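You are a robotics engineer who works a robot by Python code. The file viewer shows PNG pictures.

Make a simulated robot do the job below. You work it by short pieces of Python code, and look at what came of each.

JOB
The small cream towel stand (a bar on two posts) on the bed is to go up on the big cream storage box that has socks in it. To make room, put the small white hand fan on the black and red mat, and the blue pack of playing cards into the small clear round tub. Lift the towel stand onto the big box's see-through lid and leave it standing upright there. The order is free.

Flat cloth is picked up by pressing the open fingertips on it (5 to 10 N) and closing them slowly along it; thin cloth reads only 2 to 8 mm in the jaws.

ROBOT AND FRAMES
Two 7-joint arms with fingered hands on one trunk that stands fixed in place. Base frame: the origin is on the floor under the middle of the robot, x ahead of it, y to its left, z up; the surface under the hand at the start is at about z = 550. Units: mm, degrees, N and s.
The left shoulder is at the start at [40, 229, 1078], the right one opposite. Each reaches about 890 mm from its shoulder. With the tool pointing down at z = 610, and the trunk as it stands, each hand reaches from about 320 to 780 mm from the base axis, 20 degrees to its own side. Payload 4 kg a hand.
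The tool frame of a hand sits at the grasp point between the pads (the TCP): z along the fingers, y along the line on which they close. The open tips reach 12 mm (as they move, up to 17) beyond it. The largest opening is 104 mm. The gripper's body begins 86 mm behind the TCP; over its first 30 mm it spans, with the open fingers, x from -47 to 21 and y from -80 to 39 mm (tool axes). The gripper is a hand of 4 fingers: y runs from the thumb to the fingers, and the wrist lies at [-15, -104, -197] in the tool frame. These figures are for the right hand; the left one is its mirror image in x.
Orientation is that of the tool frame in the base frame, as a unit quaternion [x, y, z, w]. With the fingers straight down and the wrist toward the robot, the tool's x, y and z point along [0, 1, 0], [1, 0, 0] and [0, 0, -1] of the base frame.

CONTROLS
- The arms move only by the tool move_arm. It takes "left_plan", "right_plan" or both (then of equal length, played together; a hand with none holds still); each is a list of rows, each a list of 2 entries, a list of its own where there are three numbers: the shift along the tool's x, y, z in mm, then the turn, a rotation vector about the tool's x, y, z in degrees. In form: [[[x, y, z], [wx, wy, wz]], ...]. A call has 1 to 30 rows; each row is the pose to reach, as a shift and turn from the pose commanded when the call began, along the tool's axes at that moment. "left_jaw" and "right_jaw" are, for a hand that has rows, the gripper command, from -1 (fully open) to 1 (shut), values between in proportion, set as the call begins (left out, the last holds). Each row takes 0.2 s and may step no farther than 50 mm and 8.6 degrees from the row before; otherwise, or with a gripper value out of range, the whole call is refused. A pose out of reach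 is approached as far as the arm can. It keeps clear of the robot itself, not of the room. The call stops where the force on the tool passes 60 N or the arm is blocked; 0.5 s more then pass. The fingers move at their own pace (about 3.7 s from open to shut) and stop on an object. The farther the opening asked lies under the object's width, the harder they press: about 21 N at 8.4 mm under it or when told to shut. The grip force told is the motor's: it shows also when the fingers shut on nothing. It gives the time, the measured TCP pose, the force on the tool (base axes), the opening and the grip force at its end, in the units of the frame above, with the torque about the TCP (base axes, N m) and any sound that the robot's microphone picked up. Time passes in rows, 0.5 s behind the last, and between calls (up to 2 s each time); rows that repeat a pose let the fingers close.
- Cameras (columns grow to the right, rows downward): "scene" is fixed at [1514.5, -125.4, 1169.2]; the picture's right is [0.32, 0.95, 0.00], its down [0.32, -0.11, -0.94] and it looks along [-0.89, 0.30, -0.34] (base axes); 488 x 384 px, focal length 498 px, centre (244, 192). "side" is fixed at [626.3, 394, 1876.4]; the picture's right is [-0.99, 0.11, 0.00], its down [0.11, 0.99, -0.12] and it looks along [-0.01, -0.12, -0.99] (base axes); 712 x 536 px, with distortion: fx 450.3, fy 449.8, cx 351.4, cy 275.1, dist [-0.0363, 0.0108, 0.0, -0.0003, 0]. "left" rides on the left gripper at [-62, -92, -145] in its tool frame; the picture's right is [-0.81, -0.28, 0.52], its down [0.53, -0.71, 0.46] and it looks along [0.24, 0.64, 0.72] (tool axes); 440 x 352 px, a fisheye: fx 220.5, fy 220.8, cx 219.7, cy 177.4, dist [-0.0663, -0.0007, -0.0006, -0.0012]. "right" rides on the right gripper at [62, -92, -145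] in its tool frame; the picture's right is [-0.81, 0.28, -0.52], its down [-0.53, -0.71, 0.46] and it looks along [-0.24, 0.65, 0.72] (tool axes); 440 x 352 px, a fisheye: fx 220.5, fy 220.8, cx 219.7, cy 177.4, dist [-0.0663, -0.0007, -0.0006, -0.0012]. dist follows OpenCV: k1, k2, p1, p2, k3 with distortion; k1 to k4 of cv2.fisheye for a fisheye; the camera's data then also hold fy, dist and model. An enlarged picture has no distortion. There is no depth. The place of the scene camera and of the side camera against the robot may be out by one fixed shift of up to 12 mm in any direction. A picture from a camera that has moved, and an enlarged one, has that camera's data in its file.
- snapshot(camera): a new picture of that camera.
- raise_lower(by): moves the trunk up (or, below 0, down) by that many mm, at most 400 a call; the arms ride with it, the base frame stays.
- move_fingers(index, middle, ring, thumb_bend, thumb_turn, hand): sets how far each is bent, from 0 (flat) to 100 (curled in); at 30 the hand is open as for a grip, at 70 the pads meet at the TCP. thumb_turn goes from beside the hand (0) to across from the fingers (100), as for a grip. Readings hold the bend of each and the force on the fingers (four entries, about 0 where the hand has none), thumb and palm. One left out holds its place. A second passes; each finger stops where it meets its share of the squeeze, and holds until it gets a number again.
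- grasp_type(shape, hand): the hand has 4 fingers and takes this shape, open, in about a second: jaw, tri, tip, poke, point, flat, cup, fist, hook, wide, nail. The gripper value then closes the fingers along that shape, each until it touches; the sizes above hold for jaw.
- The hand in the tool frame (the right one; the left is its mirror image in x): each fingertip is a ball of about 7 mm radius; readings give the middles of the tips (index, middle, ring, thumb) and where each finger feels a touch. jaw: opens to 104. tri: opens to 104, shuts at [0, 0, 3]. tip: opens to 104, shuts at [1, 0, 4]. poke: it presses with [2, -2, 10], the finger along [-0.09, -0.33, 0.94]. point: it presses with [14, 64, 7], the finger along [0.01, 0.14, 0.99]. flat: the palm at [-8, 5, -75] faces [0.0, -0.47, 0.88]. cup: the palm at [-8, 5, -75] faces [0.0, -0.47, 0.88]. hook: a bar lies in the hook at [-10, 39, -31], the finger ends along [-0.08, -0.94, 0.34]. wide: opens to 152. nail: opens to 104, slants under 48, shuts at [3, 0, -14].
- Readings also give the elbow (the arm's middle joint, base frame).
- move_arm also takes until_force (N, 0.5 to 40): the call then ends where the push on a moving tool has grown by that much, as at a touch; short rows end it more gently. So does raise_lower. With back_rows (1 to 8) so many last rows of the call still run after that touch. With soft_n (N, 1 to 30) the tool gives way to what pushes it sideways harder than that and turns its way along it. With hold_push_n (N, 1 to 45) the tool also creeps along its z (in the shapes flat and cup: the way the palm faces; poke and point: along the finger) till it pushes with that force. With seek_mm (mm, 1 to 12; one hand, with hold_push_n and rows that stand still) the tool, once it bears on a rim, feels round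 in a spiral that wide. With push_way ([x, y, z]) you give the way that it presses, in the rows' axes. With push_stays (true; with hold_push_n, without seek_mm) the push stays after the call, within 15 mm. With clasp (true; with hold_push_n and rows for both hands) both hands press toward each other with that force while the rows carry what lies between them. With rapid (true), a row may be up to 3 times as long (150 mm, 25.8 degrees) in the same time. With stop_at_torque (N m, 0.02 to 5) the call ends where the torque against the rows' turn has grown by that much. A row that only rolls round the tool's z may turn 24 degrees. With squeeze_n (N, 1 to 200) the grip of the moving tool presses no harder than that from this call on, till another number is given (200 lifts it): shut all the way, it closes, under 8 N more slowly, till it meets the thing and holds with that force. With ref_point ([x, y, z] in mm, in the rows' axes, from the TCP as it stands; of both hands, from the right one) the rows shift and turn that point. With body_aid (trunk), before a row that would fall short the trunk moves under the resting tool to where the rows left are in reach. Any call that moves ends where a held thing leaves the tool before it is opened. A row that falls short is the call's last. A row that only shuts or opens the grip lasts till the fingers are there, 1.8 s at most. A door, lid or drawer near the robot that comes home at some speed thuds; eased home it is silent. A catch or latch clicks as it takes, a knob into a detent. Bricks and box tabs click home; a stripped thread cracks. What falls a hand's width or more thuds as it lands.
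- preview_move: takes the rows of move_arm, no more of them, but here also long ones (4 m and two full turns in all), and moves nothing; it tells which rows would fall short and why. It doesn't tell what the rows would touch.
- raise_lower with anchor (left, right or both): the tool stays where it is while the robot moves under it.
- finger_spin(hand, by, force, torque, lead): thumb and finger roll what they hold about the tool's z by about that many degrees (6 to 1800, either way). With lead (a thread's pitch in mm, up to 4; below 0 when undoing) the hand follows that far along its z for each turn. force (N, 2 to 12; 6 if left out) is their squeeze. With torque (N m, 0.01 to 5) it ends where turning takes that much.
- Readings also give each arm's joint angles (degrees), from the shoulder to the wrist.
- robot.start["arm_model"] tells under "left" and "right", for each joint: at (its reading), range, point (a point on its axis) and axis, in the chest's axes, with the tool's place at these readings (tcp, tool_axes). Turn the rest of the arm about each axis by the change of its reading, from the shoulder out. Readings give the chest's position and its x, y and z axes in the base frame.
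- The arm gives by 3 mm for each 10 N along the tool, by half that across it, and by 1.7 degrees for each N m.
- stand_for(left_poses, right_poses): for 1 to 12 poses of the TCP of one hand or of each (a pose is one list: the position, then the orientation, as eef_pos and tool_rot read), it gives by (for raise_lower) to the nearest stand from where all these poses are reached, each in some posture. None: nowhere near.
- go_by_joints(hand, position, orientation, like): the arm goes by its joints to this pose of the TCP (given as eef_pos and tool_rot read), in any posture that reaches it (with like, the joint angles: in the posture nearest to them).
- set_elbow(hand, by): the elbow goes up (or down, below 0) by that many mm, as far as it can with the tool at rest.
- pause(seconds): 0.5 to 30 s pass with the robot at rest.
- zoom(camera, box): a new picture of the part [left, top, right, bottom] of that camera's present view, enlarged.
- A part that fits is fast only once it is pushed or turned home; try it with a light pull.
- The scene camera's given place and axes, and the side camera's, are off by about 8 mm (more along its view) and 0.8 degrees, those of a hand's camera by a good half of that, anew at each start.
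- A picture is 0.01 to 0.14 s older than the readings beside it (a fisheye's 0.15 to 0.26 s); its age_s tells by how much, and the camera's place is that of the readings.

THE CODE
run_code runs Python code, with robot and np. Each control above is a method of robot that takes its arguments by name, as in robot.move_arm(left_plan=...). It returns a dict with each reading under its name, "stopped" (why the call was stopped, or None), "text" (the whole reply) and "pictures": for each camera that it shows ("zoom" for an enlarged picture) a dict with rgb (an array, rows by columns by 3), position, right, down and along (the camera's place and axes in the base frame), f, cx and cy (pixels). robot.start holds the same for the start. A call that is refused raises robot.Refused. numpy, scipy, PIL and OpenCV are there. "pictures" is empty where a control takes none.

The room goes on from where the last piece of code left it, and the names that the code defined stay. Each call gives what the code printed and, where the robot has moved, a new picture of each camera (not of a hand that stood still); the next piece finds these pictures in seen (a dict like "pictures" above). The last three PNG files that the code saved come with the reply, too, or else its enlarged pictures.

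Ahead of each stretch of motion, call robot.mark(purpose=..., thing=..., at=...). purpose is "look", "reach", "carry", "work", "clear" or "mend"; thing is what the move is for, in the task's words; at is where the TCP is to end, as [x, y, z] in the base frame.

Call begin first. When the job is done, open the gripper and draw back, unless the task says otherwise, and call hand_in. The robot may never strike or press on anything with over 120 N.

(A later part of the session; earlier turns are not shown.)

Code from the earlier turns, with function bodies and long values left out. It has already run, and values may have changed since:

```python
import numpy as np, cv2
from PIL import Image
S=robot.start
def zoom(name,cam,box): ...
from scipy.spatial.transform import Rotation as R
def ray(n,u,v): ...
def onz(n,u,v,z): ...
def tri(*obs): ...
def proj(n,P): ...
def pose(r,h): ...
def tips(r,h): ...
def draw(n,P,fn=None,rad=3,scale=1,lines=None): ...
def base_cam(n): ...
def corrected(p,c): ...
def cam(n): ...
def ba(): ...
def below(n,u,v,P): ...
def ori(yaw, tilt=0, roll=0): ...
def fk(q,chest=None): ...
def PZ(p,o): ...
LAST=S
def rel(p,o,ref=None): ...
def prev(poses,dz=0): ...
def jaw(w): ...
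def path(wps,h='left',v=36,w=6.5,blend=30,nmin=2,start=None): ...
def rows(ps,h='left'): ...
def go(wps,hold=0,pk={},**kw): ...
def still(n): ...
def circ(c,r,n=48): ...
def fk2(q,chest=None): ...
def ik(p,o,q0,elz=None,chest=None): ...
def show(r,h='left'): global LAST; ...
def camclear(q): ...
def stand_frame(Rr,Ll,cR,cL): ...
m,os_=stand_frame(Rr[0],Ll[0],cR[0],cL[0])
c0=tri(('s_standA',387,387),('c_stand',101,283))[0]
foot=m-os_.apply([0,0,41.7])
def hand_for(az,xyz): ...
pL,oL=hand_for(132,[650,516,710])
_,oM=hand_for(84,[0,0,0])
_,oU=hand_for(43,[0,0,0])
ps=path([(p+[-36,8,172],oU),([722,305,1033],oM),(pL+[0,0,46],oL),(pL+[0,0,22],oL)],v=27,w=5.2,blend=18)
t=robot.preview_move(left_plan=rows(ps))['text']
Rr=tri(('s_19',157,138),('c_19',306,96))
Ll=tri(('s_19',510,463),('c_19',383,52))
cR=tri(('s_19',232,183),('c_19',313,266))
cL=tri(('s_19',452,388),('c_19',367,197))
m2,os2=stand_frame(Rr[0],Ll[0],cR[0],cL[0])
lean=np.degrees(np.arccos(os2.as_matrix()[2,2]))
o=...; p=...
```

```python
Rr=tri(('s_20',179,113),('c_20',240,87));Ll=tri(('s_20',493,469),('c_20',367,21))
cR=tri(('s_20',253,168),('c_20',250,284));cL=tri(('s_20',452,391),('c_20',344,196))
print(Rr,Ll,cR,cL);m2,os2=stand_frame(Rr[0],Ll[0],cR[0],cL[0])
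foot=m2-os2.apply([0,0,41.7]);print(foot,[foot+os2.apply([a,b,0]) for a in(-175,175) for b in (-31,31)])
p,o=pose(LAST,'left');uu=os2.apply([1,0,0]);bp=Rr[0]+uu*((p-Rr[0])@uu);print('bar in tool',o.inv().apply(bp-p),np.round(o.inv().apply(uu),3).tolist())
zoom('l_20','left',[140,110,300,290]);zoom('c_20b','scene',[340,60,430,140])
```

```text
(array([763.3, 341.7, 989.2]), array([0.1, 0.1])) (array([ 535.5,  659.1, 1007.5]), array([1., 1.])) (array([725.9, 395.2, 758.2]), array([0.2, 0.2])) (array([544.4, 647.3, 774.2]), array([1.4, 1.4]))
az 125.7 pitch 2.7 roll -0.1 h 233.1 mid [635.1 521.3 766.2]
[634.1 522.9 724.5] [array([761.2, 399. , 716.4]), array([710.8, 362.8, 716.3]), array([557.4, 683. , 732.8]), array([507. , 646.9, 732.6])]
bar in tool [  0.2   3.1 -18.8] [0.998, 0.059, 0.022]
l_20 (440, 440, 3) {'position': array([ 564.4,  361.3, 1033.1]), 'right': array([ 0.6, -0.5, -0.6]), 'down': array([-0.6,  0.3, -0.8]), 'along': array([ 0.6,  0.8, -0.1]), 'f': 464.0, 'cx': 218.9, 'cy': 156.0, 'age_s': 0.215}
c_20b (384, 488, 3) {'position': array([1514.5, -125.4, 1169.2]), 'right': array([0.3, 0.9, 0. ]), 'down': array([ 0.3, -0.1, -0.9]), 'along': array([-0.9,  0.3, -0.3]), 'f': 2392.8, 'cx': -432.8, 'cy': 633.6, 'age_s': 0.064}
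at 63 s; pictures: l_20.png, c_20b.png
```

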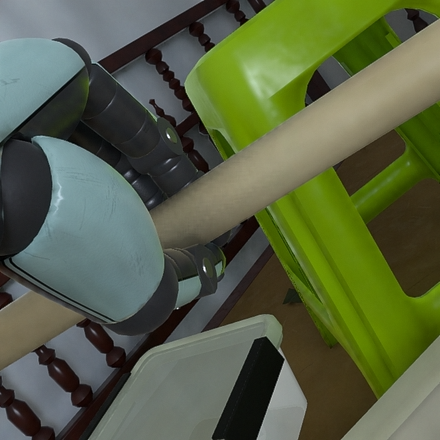

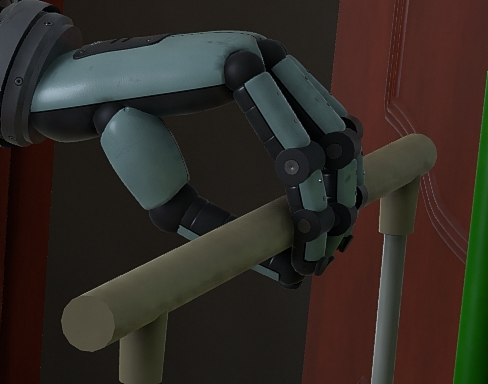

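```python
D=R.from_euler('z',125.7,degrees=True)*os2.inv()
tp=bp+D.apply(p-bp)+[0,0,-16.5]
robot.mark(purpose='carry',thing='small cream towel stand',at=tp.tolist())
r=go([(tp+[0,0,6],D*o),(tp,D*o)],pk=dict(v=2.6,w=1,blend=1.5),until_force=4.5)
zoom('s_21','side',[225,260,485,490]);zoom('c_21','scene',[320,80,450,290]);zoom('c_21b','scene',[340,65,430,145])
```

```text
stopped: stopped in row 8 (left hand): the force on the tool changed by as much as was asked; the commanded pose now lies on the row's line, as far along as the tool got
   time_s: 64.8
   left_eef_pos: [652.1, 510.7, 968.2]
   left_tool_rot: [0.403, 0.851, 0.3, 0.151]
   left_ft_force: [-0.5, 0.5, -4.9]
   left_ft_torque: [0.02, 0.04, -0.03]
   left_gripper_width: 3.1
   left_grip_force: 21.0
   left_bend: [71.0, 72.0, 72.0, 68.0, 100.0]
   left_finger forces: [12.1, 0.0, 1.1, 0.1, 19.2, 0.0]
   left_fingertips: [[-3.6, 5.1, 3.5], [9.8, 1.4, 0.8], [27.3, 5.4, -2.7], [1.0, -4.6, 0.7]]
   left_touch: [[-6.3, 11.2, -14.4], -, [27.3, 6.7, -10.1], [1.8, -6.4, -9.6]]
   left_joint angles: [131.0, 64.2, -122.1, 98.9, 32.6, -70.2, 83.2]
   left_elbow: [179.7, 530.0, 1035.2]
   left joints allow a turn about the tool's z of: [150.0, -130.0]
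   chest position: [13.5, -0.9, 935.1]
   stopped in row 8 (left hand): the force on the tool changed by as much as was asked; the commanded pose now lies on the row's line, as far along as the tool got
s_21 (539, 712, 3) {'position': array([ 626.3,  394. , 1876.4]), 'right': array([-1. ,  0.1,  0. ]), 'down': array([ 0.1,  1. , -0.1]), 'along': array([-0. , -0.1, -1. ]), 'f': 1042.7, 'cx': 347.2, 'cy': 35.1, 'age_s': 0.087}
c_21 (384, 488, 3) {'position': array([1514.5, -125.4, 1169.2]), 'right': array([0.3, 0.9, 0. ]), 'down': array([ 0.3, -0.1, -0.9]), 'along': array([-0.9,  0.3, -0.3]), 'f': 911.5, 'cx': 41.8, 'cy': 204.8, 'age_s': 0.059}
c_21b (384, 488, 3) {'position': array([1514.5, -125.4, 1169.2]), 'right': array([0.3, 0.9, 0. ]), 'down': array([ 0.3, -0.1, -0.9]), 'along': array([-0.9,  0.3, -0.3]), 'f': 2392.8, 'cx': -432.8, 'cy': 609.6, 'age_s': 0.059}
at 65 s; pictures: scene, left, side, s_21.png, c_21.png, c_21b.png
```

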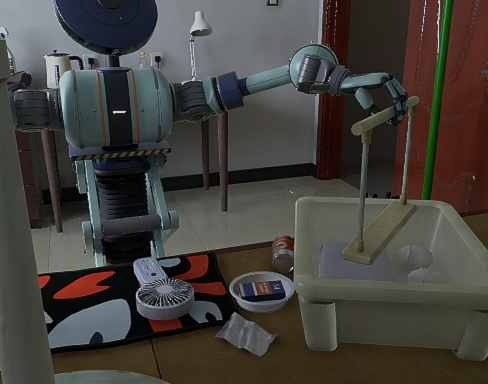

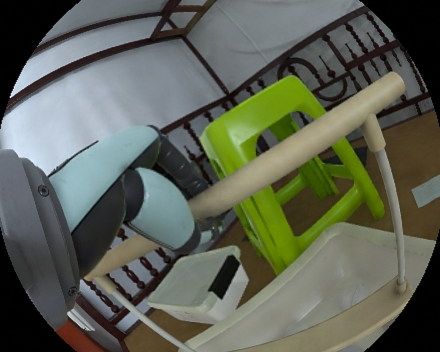

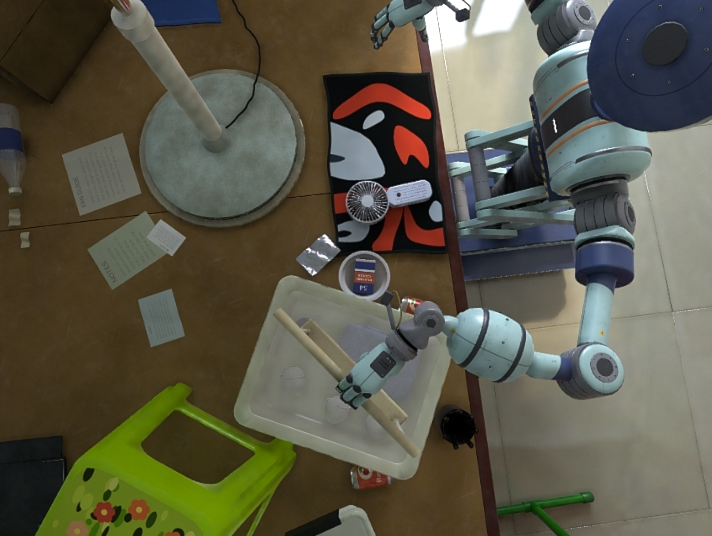

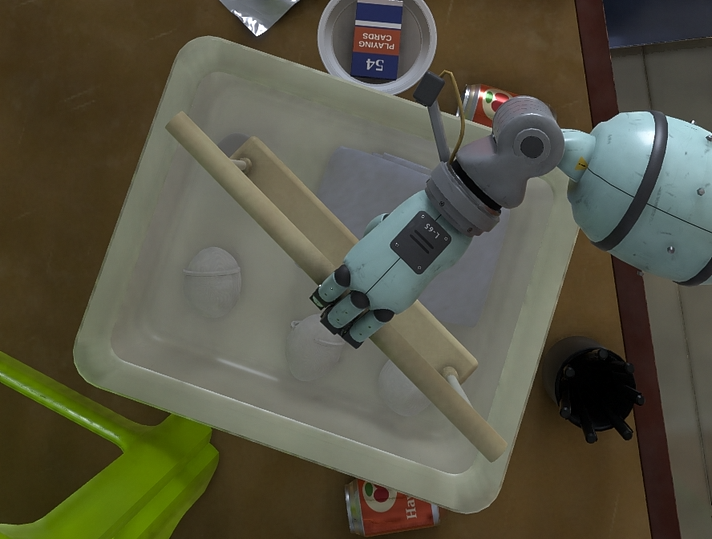

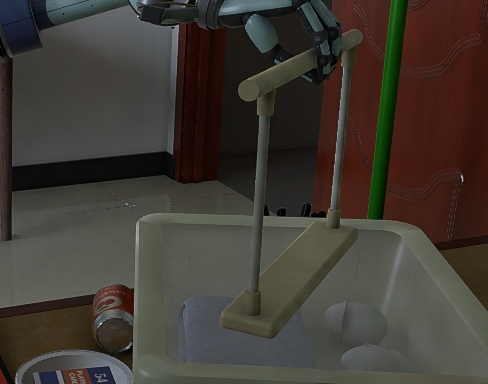

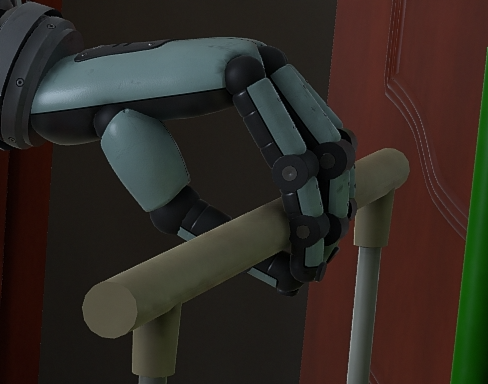

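```python
Rr=tri(('s_21',174,119),('c_21',247,90));Ll=tri(('s_21',499,455),('c_21',356,37))
cR=tri(('s_21',241,164),('c_21',253,293));cL=tri(('s_21',449,375),('c_21',333,211))
print(Rr,Ll,cR,cL);m2,os2=stand_frame(Rr[0],Ll[0],cR[0],cL[0])
foot=m2-os2.apply([0,0,41.7]);print(foot,[foot+os2.apply([a,b,0]) for a in(-175,175) for b in (-31,31)])
p,o=pose(LAST,'left');uu=os2.apply([1,0,0]);bp=Rr[0]+uu*((p-Rr[0])@uu);print('bar in tool',o.inv().apply(bp-p),np.round(o.inv().apply(uu),3).tolist())
zoom('c_21c','scene',[332,185,432,275])
```

```text
(array([768.5, 346.3, 987. ]), array([0., 0.])) (array([526.2, 653.8, 986.1]), array([0.3, 0.3])) (array([739.2, 390.3, 753.9]), array([0.7, 0.7])) (array([543.4, 634.4, 753.8]), array([0.3, 0.3]))
az 128.2 pitch -0.1 roll -0.7 h 232.7 mid [641.3 512.3 753.9]
[641.7 512.5 712.2] [array([774.4, 394.3, 713. ]), array([725.7, 355.9, 712.2]), array([557.8, 669.2, 712.1]), array([509.1, 630.8, 711.4])]
bar in tool [ -0.1   3.6 -20.7] [1.0, 0.019, -0.001]
c_21c (384, 488, 3) {'position': array([1514.5, -125.4, 1169.2]), 'right': array([0.3, 0.9, 0. ]), 'down': array([ 0.3, -0.1, -0.9]), 'along': array([-0.9,  0.3, -0.3]), 'f': 2126.9, 'cx': -344.8, 'cy': 29.9, 'age_s': 0.059}
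at 65 s; pictures: c_21c.png
```

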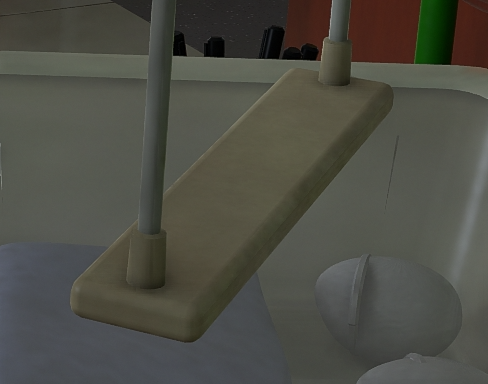

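```python
p,o=pose(LAST,'left');back1=p-o.apply([0,0,75]);back2=p+np.array([-150,-125,75])
robot.mark(purpose='clear',thing='small cream towel stand',at=back2.tolist())
r=show(robot.move_arm(left_plan=still(1),left_jaw=jaw(66)))
zoom('s_22','side',[225,260,485,490]);zoom('c_22','scene',[320,80,450,290]);zoom('c_22b','scene',[340,65,430,145])
```

```text
stopped: None
   time_s: 66.8
   left_eef_pos: [651.7, 511.2, 968.4]
   left_tool_rot: [0.403, 0.851, 0.299, 0.152]
   left_ft_force: [-0.1, 0.4, -0.2]
   left_mean force: [0.25, 0.05, -0.46]
   left_ft_torque: [0.01, 0.04, 0.01]
   left_gripper_width: 68.4
   left_grip_force: 0.1
   left_bend: [45.0, 45.0, 44.0, 43.0, 99.0]
   left_finger forces: [0.1, 0.0, 0.0, 0.0, 0.1, 0.1]
   left_fingertips: [[-6.0, 40.5, 4.3], [12.1, 40.0, 3.6], [26.5, 41.0, 0.0], [0.0, -41.2, 2.7]]
   left_joint angles: [131.0, 64.3, -122.1, 98.9, 32.5, -70.2, 83.2]
   left_elbow: [183.2, 527.5, 1034.8]
   left joints allow a turn about the tool's z of: [150.0, -130.0]
   chest position: [13.3, -1.1, 935.1]
s_22 (539, 712, 3) {'position': array([ 626.3,  394. , 1876.4]), 'right': array([-1. ,  0.1,  0. ]), 'down': array([ 0.1,  1. , -0.1]), 'along': array([-0. , -0.1, -1. ]), 'f': 1042.7, 'cx': 347.2, 'cy': 35.1, 'age_s': 0.069}
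c_22 (384, 488, 3) {'position': array([1514.5, -125.4, 1169.2]), 'right': array([0.3, 0.9, 0. ]), 'down': array([ 0.3, -0.1, -0.9]), 'along': array([-0.9,  0.3, -0.3]), 'f': 911.5, 'cx': 41.8, 'cy': 204.8, 'age_s': 0.108}
c_22b (384, 488, 3) {'position': array([1514.5, -125.4, 1169.2]), 'right': array([0.3, 0.9, 0. ]), 'down': array([ 0.3, -0.1, -0.9]), 'along': array([-0.9,  0.3, -0.3]), 'f': 2392.8, 'cx': -432.8, 'cy': 609.6, 'age_s': 0.108}
at 67 s; pictures: scene, left, side, s_22.png, c_22.png, c_22b.png
```

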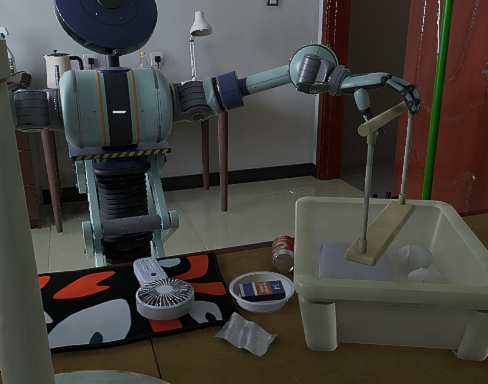

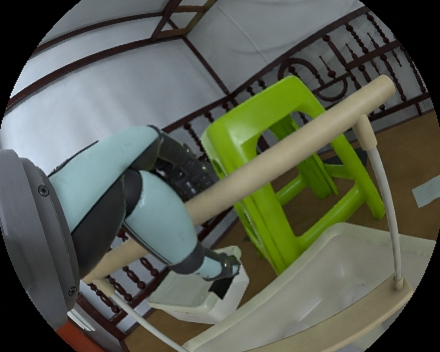

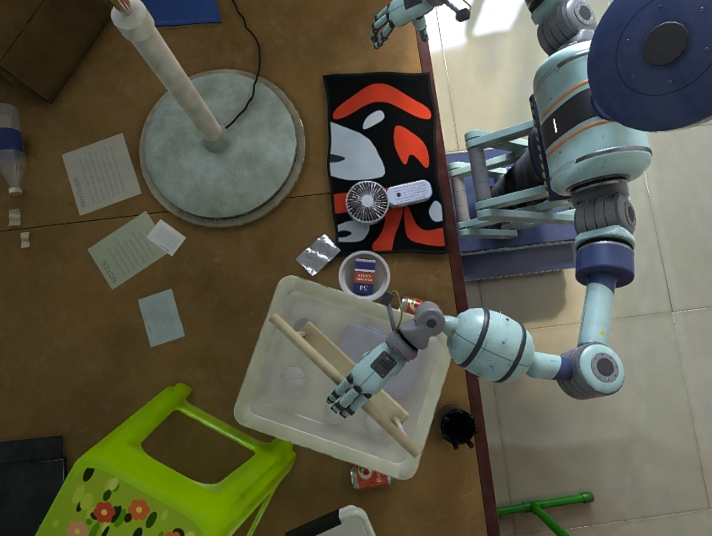

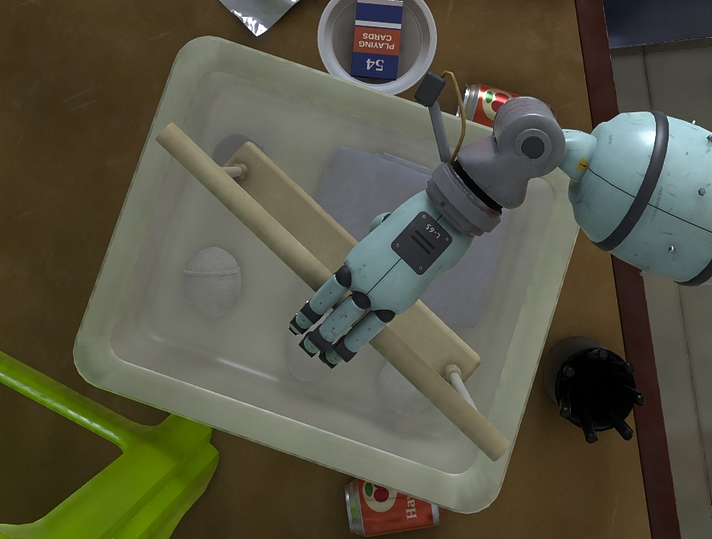

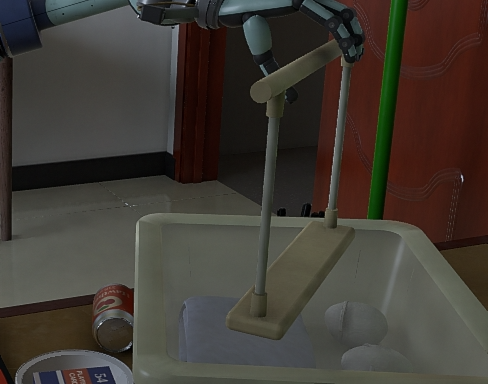

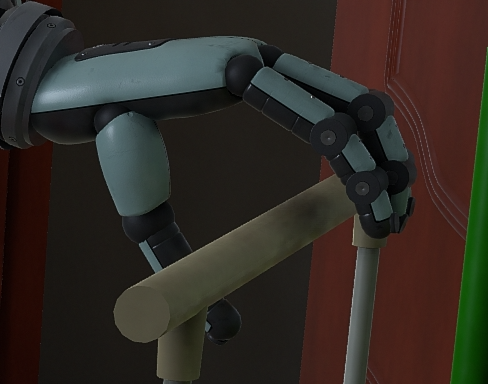

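```python
back2=np.array([500,400,1045.])
ps=path([(back1,o),(back2,ori(25,40))],v=24,blend=18)
t=robot.preview_move(left_plan=rows(ps))['text'];print(t)
if t.startswith('every'):
    robot.mark(purpose='clear',thing='small cream towel stand',at=back2.tolist())
    r=show(robot.move_arm(left_plan=rows(ps),left_jaw=-1.0))
zoom('s_23','side',[225,160,485,490]);zoom('c_23','scene',[120,80,488,370])
a=S['pictures']['side']['rgb'].astype(float);b=robot.snapshot(camera='side')['pictures']['side']['rgb'].astype(float)
Image.fromarray(np.clip(np.abs(a-b)*3,0,255).astype('uint8')).save('diff.png')
```

```text
every row is in reach
left fingertips at the last pose, as now bent (base frame): [[533.0, 410.0, 1069.0], [525.0, 425.0, 1069.0], [517.0, 439.0, 1072.0], [473.0, 389.0, 1017.0]]
stopped: None
   time_s: 69.4
   left_eef_pos: [499.2, 402.0, 1045.1]
   left_tool_rot: [0.504, 0.793, 0.289, 0.183]
   left_ft_force: [0.2, -0.2, -0.4]
   left_ft_torque: [0.01, 0.01, 0.02]
   left_gripper_width: 97.2
   left_grip_force: 0.1
   left_bend: [31.0, 30.0, 30.0, 34.0, 97.0]
   left_finger forces: [0.1, 0.0, 0.1, 0.0, 0.1, 0.1]
   left_fingertips: [[-6.5, 55.4, 4.1], [11.0, 59.2, 3.5], [26.7, 58.8, 0.7], [0.5, -59.4, 1.2]]
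   left_joint angles: [147.2, 77.0, -110.8, 130.1, 47.3, -85.7, 70.4]
   left_elbow: [105.0, 559.7, 1017.5]
   left joints allow a turn about the tool's z of: [230.0, -100.0]
   chest position: [13.3, -1.2, 935.4]
s_23 (539, 712, 3) {'position': array([ 626.3,  394. , 1876.4]), 'right': array([-1. ,  0.1,  0. ]), 'down': array([ 0.1,  1. , -0.1]), 'along': array([-0. , -0.1, -1. ]), 'f': 727.8, 'cx': 349.8, 'cy': 187.2, 'age_s': 0.078}
c_23 (384, 488, 3) {'position': array([1514.5, -125.4, 1169.2]), 'right': array([0.3, 0.9, 0. ]), 'down': array([ 0.3, -0.1, -0.9]), 'along': array([-0.9,  0.3, -0.3]), 'f': 660.1, 'cx': 164.9, 'cy': 148.3, 'age_s': 0.083}
at 70 s; pictures: scene, left, side, s_23.png, c_23.png, diff.png
```

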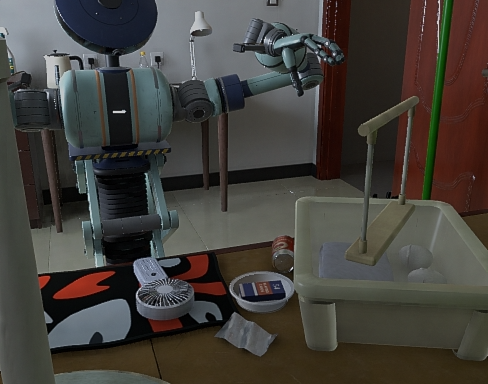

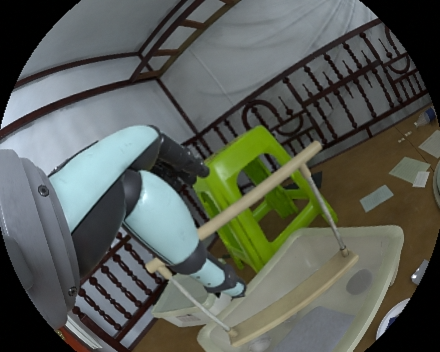

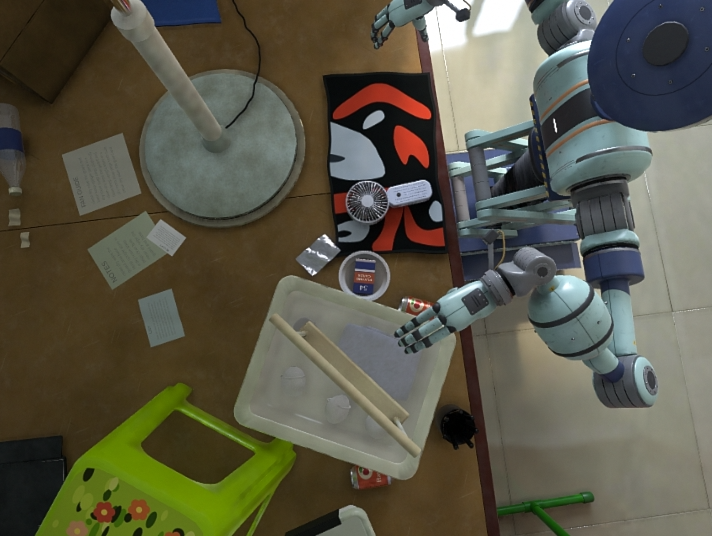

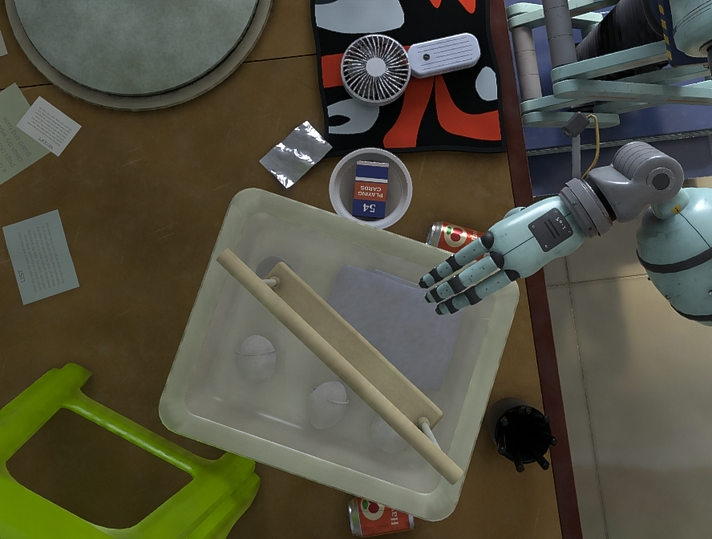

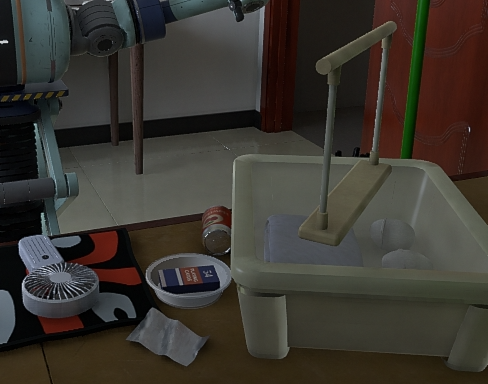

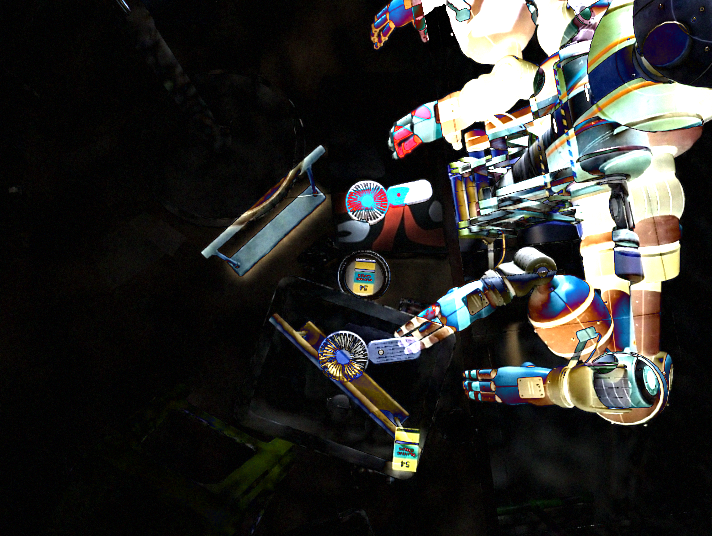

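```python
Rr=tri(('s_22',164,130),('c_22',260,92));Ll=tri(('s_22',502,453),('c_23',390,27))
cR=tri(('s_22',238,171),('c_22',259,295));cL=tri(('s_22',452,372),('c_22',331,211))
m3,os3=stand_frame(Rr[0],Ll[0],cR[0],cL[0]);print(m3-os3.apply([0,0,41.7]))
print(tri(('s_tub8',279,129),('c_tub9',145,248)),tri(('s_tub8',416,427),('c_tub9',333,170)),tri(('s_tub8',254,412),('c_tub9',355,228)))
zoom('c_end','scene',[125,245,305,335])
```

```text
az 130.6 pitch -0.2 roll -0.1 h 233.3 mid [641.6 514.6 752.5]
[641.7 514.5 710.8]
(array([588.5, 195.2, 577.7]), array([0.4, 0.4])) (array([552.7, 306.2, 579.7]), array([0.5, 0.5])) (array([608.6, 294.2, 580.5]), array([0.9, 0.9]))
c_end (384, 488, 3) {'position': array([1514.5, -125.4, 1169.2]), 'right': array([0.3, 0.9, 0. ]), 'down': array([ 0.3, -0.1, -0.9]), 'along': array([-0.9,  0.3, -0.3]), 'f': 1351.5, 'cx': 322.6, 'cy': -73.7, 'age_s': 0.048}
at 72 s; pictures: c_end.png
```

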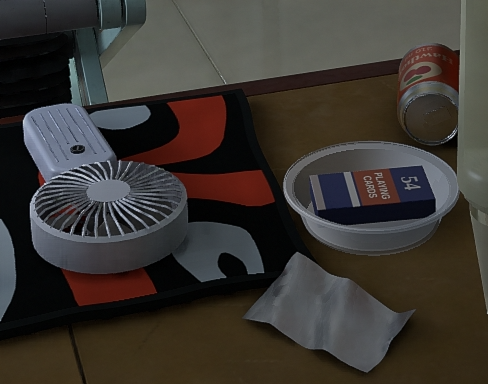

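Request:
hand_in()

```text
Handed in.
```

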